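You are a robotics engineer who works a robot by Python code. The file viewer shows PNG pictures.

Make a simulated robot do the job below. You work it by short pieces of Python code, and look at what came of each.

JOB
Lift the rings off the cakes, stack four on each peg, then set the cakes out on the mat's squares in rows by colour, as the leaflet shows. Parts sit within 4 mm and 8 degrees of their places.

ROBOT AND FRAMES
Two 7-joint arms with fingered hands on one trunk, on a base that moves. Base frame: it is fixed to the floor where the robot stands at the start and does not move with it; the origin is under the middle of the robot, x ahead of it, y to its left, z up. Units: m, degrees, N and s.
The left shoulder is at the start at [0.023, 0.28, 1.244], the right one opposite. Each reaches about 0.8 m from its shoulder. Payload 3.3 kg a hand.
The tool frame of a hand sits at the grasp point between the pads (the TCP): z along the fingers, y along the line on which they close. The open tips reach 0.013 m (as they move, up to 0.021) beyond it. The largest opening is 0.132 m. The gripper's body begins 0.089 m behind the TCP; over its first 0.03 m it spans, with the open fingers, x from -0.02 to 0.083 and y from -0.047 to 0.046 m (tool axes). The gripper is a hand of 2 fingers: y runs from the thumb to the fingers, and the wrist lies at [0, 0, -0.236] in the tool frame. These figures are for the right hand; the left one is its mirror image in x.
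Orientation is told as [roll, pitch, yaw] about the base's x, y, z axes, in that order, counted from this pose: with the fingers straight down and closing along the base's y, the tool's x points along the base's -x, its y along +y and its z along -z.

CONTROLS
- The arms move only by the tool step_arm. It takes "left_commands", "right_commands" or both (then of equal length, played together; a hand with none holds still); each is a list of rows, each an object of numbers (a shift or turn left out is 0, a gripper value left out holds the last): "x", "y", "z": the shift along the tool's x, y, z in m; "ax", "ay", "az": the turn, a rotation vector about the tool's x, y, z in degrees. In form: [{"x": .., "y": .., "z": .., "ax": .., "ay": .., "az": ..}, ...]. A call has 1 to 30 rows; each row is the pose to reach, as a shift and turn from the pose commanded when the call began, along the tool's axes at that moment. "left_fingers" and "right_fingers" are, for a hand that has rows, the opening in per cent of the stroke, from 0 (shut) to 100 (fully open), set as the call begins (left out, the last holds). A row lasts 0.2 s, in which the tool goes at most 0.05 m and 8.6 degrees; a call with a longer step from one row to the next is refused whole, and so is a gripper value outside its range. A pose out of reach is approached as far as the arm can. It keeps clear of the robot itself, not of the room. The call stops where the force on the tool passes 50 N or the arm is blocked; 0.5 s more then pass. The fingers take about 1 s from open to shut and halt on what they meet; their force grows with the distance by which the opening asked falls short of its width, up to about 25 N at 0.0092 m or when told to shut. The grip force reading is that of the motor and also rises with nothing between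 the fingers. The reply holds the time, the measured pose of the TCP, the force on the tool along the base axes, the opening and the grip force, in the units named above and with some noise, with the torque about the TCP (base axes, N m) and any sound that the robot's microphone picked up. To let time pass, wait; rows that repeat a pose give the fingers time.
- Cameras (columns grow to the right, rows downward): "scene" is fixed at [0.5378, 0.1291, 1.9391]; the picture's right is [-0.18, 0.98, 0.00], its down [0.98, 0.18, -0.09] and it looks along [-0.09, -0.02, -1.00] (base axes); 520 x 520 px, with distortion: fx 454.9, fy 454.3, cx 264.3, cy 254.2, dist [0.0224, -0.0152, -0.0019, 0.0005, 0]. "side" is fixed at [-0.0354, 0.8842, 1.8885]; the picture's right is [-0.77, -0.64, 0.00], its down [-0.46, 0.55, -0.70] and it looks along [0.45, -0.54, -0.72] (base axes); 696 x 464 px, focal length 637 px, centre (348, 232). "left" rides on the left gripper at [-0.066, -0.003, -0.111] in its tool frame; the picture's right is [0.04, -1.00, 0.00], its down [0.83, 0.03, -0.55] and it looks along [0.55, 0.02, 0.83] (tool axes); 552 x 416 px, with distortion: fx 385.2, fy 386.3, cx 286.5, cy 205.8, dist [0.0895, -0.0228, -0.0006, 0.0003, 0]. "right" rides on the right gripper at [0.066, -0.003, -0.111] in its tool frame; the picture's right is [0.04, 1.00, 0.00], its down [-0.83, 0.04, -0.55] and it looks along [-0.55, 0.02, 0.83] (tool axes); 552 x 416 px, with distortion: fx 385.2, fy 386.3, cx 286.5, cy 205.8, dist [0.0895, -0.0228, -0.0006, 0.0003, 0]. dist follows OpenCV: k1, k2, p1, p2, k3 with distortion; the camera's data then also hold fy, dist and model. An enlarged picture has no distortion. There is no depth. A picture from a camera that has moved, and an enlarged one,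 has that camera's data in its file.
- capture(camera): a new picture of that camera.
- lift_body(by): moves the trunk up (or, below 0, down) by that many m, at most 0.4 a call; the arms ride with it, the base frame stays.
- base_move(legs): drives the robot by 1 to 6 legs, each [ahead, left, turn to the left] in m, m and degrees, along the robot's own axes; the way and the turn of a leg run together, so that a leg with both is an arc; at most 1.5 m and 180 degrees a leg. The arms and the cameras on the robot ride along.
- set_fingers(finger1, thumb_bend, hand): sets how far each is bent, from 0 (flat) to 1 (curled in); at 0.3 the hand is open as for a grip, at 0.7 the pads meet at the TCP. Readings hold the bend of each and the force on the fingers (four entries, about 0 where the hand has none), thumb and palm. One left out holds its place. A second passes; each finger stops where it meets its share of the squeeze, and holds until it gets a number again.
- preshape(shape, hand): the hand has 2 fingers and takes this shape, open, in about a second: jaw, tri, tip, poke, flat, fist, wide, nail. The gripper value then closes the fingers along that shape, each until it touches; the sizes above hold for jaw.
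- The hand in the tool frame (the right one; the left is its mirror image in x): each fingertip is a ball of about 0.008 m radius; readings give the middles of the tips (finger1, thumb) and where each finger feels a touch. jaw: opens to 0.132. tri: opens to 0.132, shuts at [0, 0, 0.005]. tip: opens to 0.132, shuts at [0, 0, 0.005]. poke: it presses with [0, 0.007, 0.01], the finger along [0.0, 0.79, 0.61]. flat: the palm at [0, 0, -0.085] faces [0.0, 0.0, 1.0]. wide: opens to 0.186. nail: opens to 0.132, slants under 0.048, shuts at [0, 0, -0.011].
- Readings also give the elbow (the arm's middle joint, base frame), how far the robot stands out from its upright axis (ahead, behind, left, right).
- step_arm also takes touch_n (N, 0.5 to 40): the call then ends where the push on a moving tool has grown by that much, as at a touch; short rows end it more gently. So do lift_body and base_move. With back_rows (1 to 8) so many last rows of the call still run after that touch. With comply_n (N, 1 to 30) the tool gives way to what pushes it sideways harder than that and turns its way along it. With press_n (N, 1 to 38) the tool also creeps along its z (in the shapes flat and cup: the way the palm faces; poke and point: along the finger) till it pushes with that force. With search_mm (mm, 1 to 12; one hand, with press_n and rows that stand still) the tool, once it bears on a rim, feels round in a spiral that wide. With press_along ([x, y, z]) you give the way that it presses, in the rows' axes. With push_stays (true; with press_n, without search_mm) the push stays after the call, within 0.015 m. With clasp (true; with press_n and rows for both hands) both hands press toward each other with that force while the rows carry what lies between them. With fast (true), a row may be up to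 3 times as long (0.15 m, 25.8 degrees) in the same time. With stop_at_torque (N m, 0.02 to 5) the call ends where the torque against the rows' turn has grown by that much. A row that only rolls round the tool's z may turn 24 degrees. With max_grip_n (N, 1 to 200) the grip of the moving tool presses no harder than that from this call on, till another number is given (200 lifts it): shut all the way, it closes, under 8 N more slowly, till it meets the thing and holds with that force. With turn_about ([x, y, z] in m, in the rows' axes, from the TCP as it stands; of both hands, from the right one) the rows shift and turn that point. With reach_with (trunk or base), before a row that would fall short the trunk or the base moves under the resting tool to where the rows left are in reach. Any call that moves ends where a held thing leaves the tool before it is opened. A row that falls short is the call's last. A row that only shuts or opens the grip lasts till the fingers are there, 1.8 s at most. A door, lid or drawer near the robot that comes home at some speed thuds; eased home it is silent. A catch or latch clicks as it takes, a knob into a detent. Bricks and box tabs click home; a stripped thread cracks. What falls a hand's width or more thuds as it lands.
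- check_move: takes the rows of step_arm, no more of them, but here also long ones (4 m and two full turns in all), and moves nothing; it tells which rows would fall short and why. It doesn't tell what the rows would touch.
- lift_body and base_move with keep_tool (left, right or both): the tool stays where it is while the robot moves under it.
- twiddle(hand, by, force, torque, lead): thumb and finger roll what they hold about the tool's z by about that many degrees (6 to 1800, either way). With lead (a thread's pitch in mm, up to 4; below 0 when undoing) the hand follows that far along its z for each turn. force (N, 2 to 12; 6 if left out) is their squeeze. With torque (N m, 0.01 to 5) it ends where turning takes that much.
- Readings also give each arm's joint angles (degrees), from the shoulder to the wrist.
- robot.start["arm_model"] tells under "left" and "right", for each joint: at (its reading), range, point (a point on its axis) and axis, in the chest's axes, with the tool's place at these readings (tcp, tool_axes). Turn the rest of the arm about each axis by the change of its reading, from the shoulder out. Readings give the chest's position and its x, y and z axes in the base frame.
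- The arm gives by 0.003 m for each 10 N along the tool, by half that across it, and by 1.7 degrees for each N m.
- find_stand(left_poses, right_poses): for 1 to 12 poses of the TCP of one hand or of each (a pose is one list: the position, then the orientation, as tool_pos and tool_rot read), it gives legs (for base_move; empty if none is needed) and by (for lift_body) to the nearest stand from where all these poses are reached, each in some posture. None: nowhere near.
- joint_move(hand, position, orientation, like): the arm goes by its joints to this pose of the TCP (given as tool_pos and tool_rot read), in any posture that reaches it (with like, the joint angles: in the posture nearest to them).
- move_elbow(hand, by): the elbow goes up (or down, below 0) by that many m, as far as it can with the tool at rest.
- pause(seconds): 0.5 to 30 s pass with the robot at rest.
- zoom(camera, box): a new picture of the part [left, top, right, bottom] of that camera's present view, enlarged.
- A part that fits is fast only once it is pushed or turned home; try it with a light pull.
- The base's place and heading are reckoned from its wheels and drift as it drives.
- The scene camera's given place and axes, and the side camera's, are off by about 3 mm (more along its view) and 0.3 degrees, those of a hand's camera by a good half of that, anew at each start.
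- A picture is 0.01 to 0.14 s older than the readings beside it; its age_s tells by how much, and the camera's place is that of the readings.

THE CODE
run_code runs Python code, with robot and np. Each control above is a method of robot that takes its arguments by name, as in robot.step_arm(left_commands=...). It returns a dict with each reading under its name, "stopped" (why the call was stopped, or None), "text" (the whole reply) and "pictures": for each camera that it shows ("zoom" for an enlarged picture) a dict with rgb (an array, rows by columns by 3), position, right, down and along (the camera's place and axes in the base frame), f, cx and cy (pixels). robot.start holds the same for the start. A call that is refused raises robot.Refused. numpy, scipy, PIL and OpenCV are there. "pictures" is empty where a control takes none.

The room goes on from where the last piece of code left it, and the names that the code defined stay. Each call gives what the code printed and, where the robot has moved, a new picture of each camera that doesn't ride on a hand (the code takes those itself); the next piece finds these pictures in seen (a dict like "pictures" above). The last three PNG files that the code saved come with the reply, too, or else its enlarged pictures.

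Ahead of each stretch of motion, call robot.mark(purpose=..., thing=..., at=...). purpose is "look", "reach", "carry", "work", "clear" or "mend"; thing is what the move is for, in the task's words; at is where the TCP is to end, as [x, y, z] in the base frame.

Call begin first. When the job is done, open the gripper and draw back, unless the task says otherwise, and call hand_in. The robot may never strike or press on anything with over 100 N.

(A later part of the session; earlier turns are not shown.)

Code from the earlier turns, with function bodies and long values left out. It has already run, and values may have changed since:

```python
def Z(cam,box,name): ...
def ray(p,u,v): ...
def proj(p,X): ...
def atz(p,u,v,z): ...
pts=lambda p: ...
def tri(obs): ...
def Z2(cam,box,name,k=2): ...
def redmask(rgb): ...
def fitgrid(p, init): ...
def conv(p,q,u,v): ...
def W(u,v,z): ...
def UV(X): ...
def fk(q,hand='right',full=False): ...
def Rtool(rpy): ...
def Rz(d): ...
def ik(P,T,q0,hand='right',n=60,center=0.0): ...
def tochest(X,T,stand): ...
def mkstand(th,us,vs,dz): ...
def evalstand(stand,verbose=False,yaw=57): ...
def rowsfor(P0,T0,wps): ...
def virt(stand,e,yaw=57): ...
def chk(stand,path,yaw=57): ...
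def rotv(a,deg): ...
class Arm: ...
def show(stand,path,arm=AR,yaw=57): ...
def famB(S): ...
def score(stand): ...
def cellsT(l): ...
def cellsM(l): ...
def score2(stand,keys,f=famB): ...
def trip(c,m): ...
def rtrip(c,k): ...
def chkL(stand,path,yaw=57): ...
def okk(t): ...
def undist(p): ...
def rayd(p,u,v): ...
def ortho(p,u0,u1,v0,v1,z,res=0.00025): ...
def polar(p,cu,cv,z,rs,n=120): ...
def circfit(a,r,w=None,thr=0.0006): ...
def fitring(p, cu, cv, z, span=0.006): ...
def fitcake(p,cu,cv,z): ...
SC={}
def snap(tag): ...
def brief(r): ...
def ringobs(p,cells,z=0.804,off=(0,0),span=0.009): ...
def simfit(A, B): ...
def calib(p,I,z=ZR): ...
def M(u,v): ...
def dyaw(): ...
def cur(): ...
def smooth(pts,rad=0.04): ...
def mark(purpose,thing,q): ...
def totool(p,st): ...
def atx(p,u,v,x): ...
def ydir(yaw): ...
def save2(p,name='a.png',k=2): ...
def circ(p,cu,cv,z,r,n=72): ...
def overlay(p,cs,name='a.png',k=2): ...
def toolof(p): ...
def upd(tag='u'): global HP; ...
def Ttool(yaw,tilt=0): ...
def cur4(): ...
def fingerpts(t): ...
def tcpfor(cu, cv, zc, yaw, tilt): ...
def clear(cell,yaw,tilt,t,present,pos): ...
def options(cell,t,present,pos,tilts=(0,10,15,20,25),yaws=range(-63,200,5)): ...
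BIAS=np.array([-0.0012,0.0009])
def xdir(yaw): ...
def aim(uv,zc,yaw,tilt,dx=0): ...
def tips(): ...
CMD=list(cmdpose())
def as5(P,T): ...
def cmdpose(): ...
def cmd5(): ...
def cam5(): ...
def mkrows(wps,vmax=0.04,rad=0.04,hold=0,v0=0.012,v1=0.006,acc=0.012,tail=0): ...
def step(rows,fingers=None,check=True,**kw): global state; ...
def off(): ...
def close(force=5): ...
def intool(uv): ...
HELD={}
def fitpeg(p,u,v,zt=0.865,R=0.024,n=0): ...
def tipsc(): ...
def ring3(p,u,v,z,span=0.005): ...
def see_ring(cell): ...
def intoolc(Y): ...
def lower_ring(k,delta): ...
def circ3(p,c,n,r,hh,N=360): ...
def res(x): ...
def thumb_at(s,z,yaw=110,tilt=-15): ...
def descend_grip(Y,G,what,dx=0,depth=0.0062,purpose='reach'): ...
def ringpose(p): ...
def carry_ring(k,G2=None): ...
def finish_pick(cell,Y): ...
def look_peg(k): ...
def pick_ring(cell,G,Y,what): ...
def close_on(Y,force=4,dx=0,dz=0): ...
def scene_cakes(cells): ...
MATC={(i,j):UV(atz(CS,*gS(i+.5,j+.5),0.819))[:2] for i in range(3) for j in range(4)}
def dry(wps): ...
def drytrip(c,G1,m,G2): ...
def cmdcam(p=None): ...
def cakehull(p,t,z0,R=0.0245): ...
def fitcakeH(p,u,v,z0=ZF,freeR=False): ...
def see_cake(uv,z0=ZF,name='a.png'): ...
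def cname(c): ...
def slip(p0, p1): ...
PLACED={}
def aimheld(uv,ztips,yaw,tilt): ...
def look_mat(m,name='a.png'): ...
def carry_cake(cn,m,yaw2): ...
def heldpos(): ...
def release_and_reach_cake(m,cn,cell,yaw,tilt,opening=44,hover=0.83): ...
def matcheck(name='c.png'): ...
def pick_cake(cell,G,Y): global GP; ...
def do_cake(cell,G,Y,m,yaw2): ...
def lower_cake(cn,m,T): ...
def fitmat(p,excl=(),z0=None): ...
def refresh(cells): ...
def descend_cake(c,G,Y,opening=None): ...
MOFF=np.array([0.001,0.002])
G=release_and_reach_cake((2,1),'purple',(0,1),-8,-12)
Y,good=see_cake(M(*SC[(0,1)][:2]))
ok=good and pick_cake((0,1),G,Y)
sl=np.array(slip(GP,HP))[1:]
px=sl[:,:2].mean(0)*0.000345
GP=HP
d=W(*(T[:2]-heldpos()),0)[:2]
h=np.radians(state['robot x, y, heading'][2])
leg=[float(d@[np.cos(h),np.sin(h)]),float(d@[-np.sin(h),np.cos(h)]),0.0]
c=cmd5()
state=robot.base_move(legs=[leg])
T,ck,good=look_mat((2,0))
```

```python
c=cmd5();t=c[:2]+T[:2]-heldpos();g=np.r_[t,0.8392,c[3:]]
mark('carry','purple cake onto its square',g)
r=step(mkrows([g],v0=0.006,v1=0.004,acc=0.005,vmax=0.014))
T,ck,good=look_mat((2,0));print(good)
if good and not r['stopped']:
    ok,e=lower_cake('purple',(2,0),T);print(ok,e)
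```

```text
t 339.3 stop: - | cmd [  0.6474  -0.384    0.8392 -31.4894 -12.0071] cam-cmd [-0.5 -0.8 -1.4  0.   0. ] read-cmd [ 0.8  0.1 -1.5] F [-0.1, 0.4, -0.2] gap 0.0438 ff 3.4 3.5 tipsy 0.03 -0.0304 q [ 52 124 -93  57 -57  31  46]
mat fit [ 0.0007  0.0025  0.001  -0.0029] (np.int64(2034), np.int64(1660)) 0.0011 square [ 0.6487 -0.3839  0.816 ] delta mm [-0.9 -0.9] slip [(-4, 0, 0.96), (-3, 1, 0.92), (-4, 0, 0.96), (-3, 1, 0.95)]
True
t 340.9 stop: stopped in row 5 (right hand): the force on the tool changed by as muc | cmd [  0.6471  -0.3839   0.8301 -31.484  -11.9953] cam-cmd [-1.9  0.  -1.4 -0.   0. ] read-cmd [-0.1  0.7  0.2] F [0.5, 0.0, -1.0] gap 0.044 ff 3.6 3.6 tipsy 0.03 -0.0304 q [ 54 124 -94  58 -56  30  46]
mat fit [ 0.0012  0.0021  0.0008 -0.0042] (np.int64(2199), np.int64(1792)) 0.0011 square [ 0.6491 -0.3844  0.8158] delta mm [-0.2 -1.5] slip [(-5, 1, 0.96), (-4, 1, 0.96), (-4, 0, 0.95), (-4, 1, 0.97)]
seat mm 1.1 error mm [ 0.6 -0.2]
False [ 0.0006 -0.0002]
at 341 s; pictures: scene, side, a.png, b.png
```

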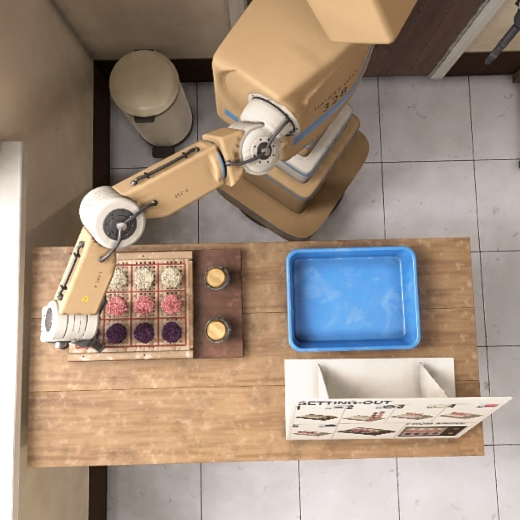

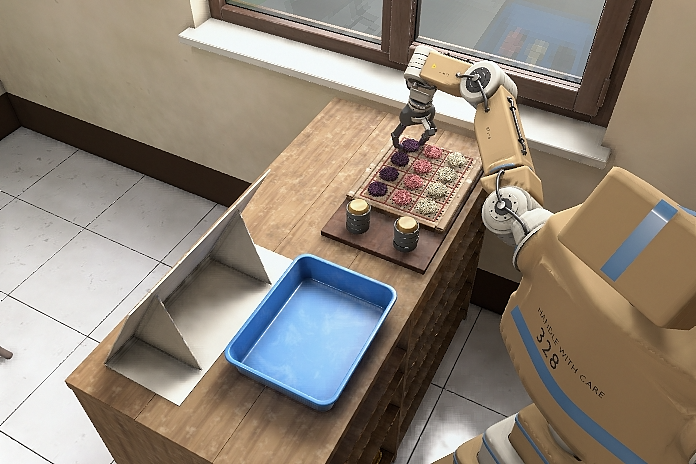

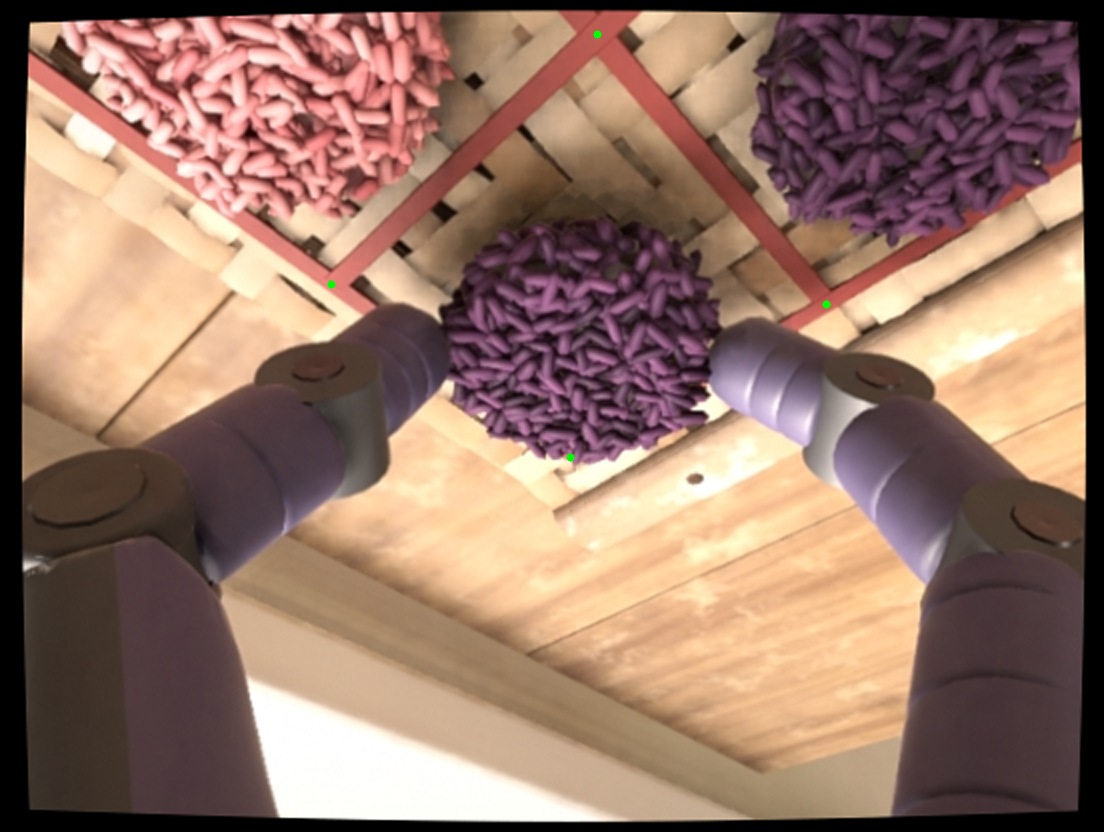

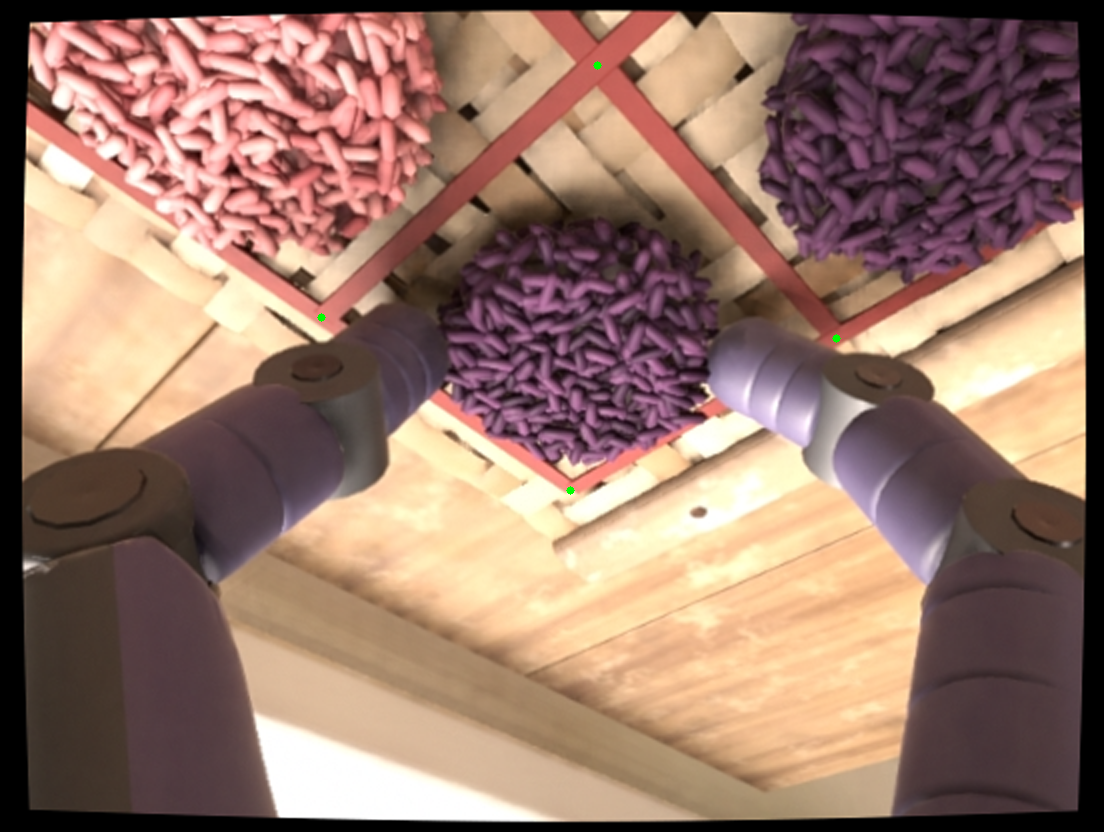

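```python
c=cmd5();g=np.array([0.55,0.16,0.96,-10,0])
mark('clear','purple cake on the mat',g)
step([dict(x=0.,y=0.,z=0.)],fingers=44,check=False);PLACED[(2,0)]='purple'
step(mkrows([np.r_[c[:2],0.895,c[3:]],np.array([0.60,-0.15,0.94,-22,-6]),g],v0=0.006,acc=0.010,vmax=0.045,rad=[0.03,0.10]))
matcheck('d.png')
Z2('scene',[55,230,255,380],'a.png')
Z2('side',[300,110,500,280],'b.png')
```

```text
t 342.2 stop: - | cmd [  0.6471  -0.3839   0.8301 -31.484  -11.9953] cam-cmd [-2.3 -0.8 -1.2 -0.   0. ] read-cmd [ 0.  -0.2 -0.2] F [-0.4, -1.0, 2.7] gap 0.0605 ff 1.9 0.0 tipsy 0.0397 -0.0379 q [ 54 124 -95  57 -56  30  46]
t 346.9 stop: - | cmd [  0.55   0.16   0.96 -10.     0.  ] cam-cmd [ 0.2 -0.4 -0.8 -0.1  0. ] read-cmd [ 0.3  0.5 -0.8] F [-0.7, 1.1, 0.0] gap 0.0585 ff 0.0 0.1 tipsy 0.0374 -0.0379 q [ -6 138  17 114 -68  42 122]
at 347 s; pictures: scene, side, d.png, a.png, b.png
```

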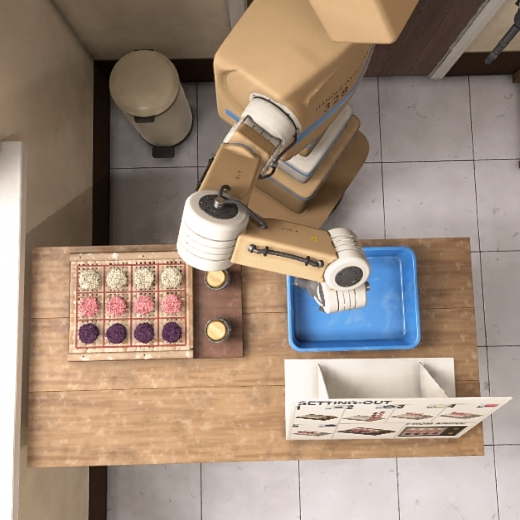

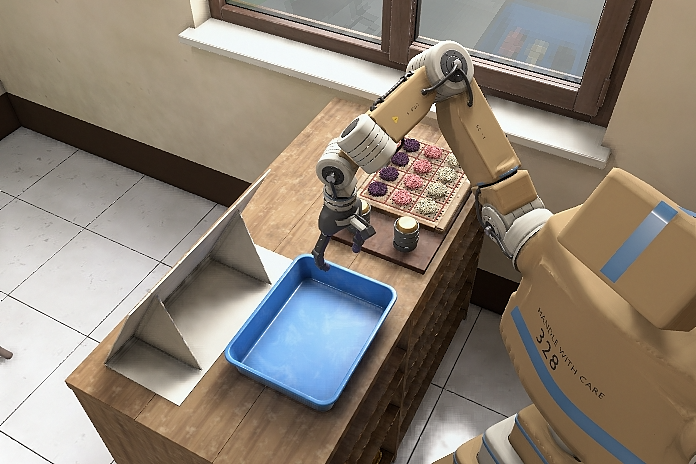

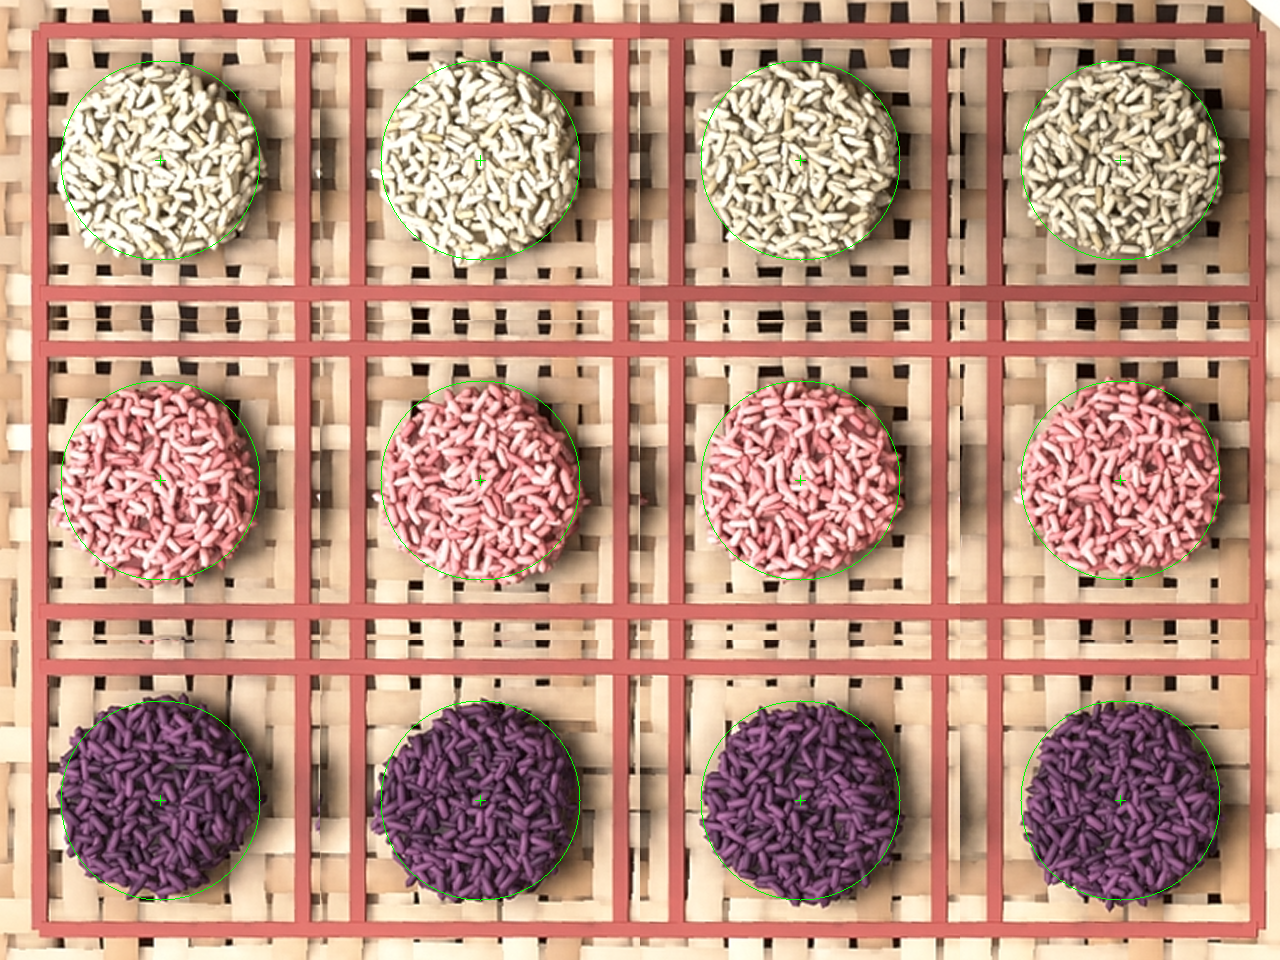

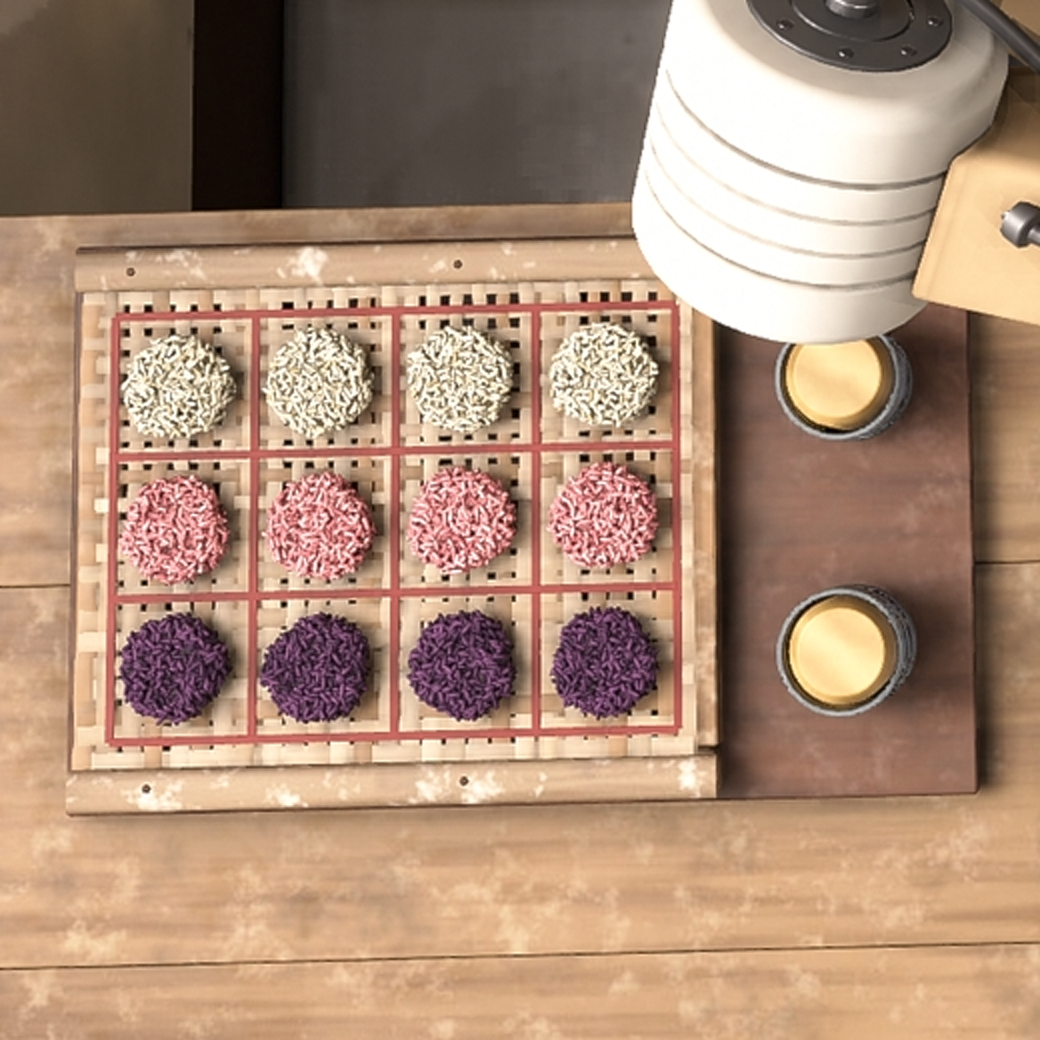

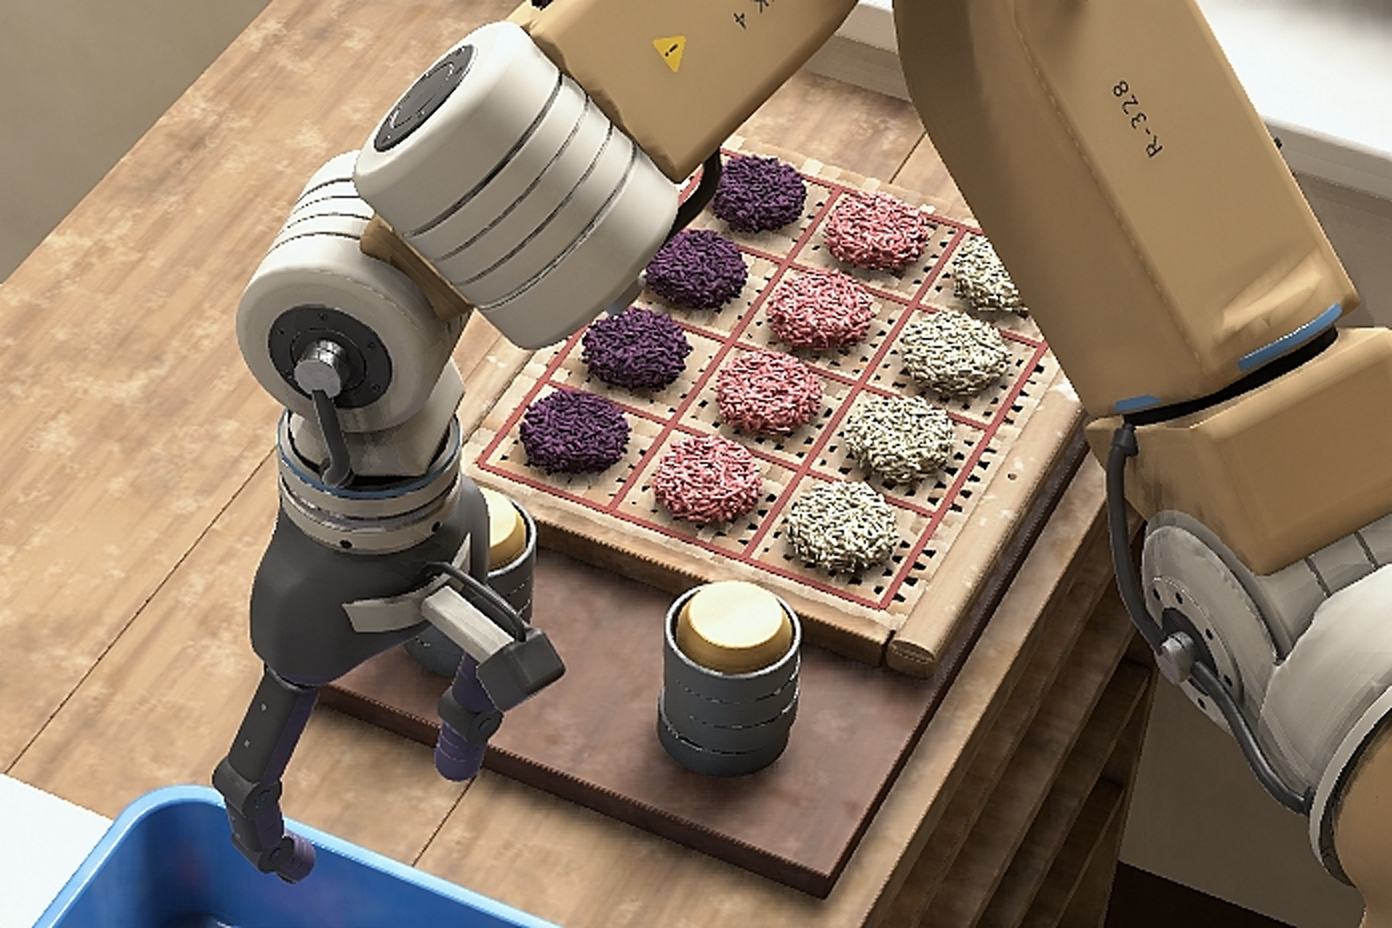

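```python
Z2('scene',[395,390,500,450],'a.png')
Z2('scene',[285,385,520,450],'b.png')
Z2('side',[335,190,435,260],'c.png')
```

```text
at 347 s; pictures: a.png, b.png, c.png
```

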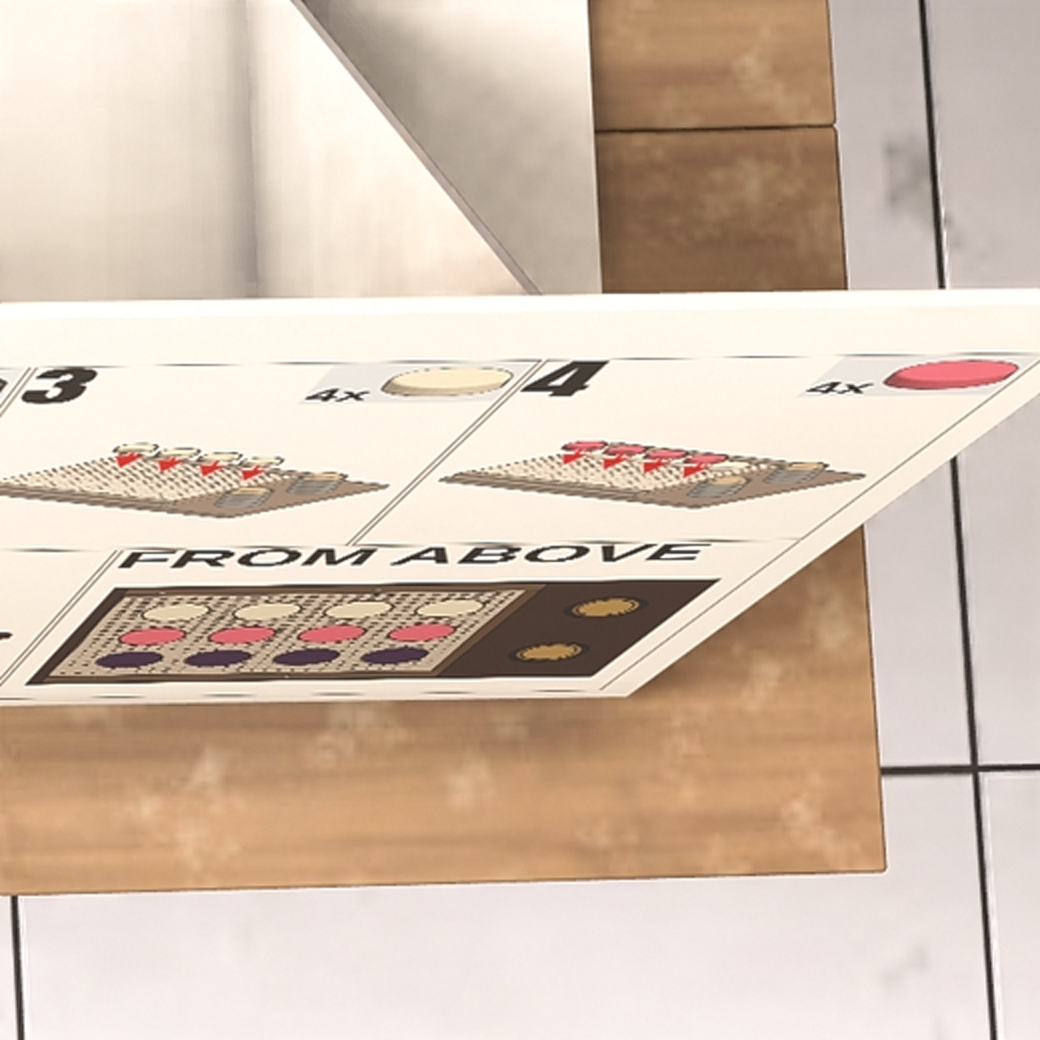

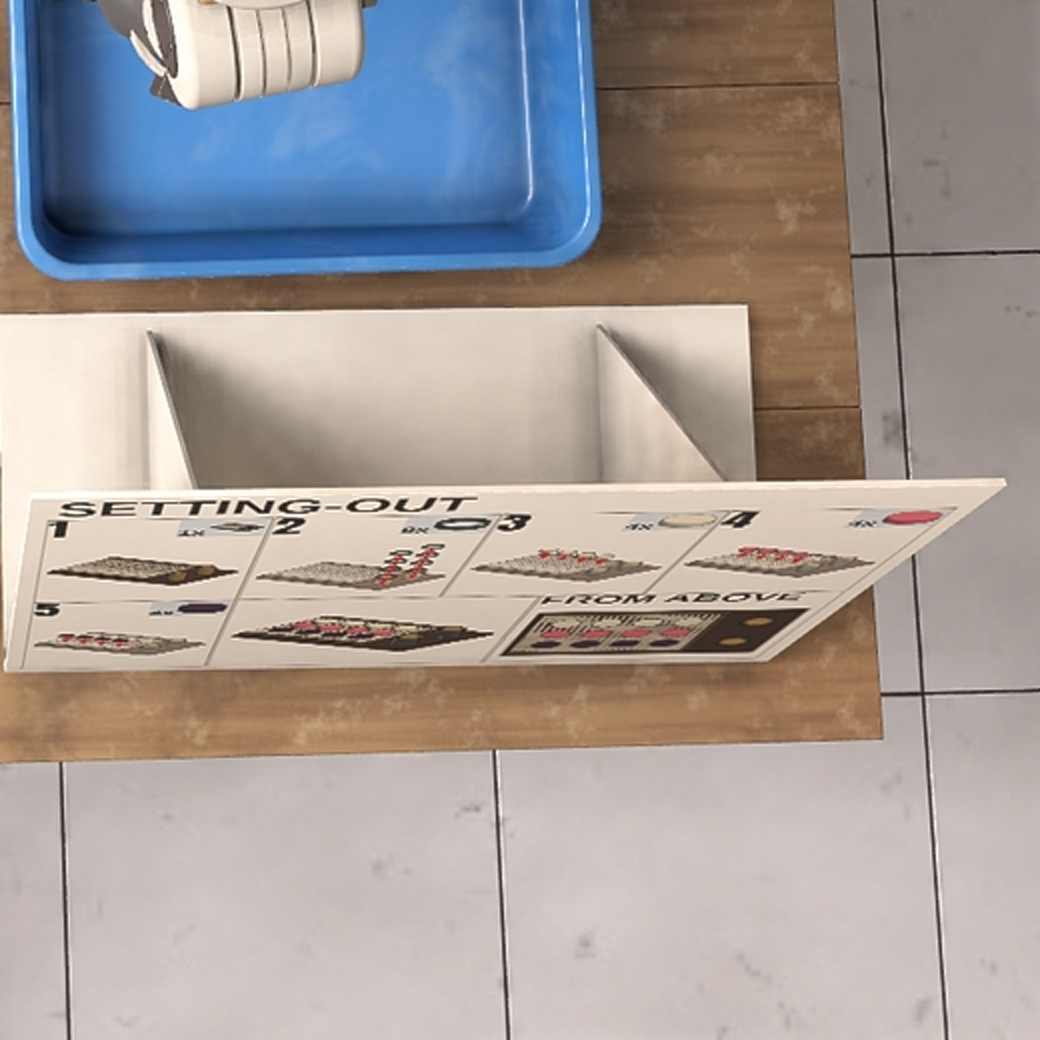

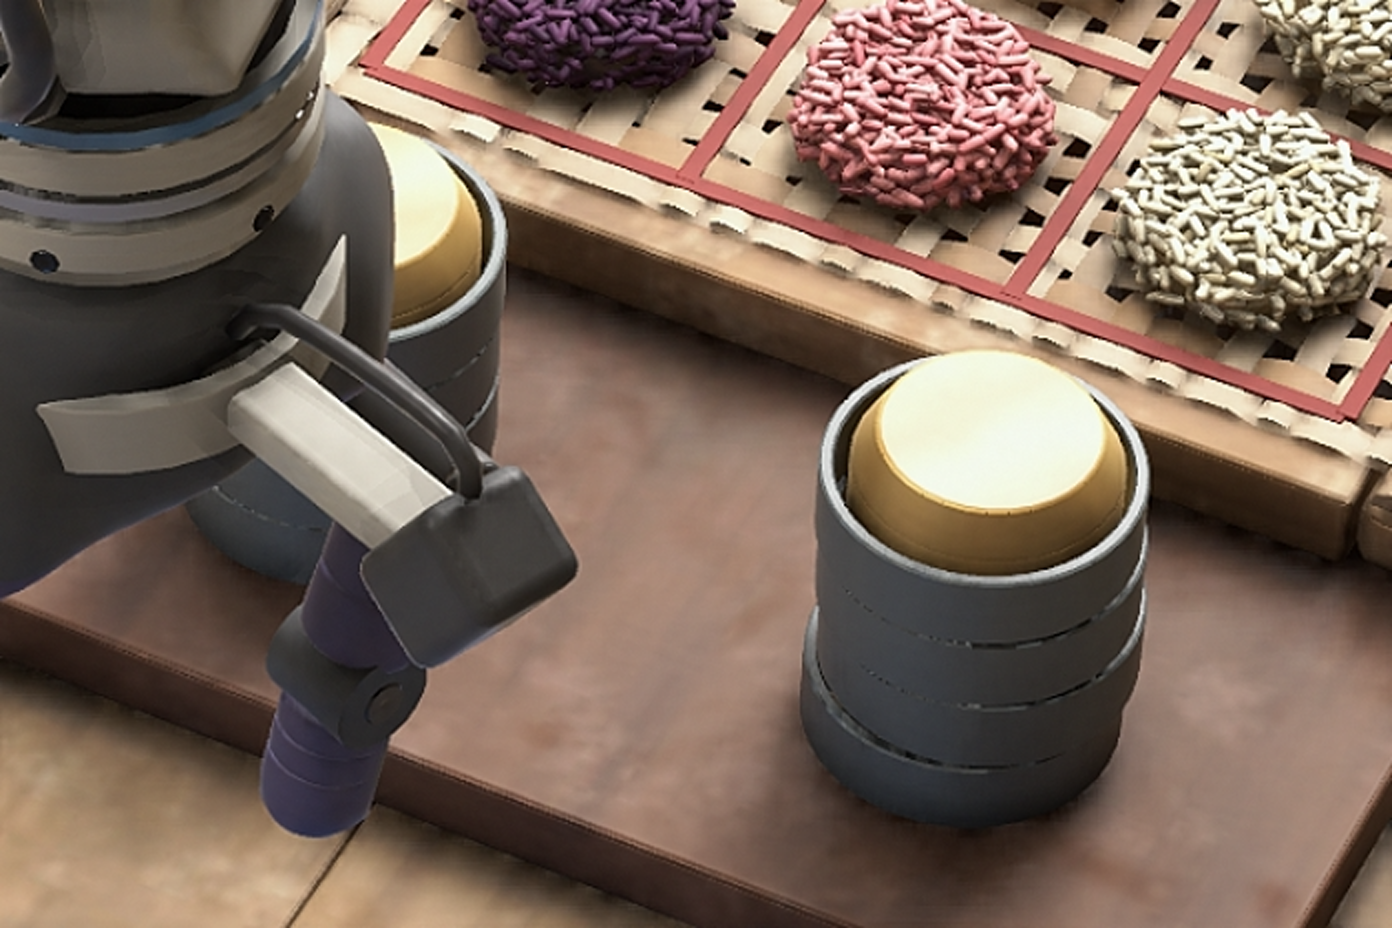

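Request:
hand_in()

```text
Handed in.
```

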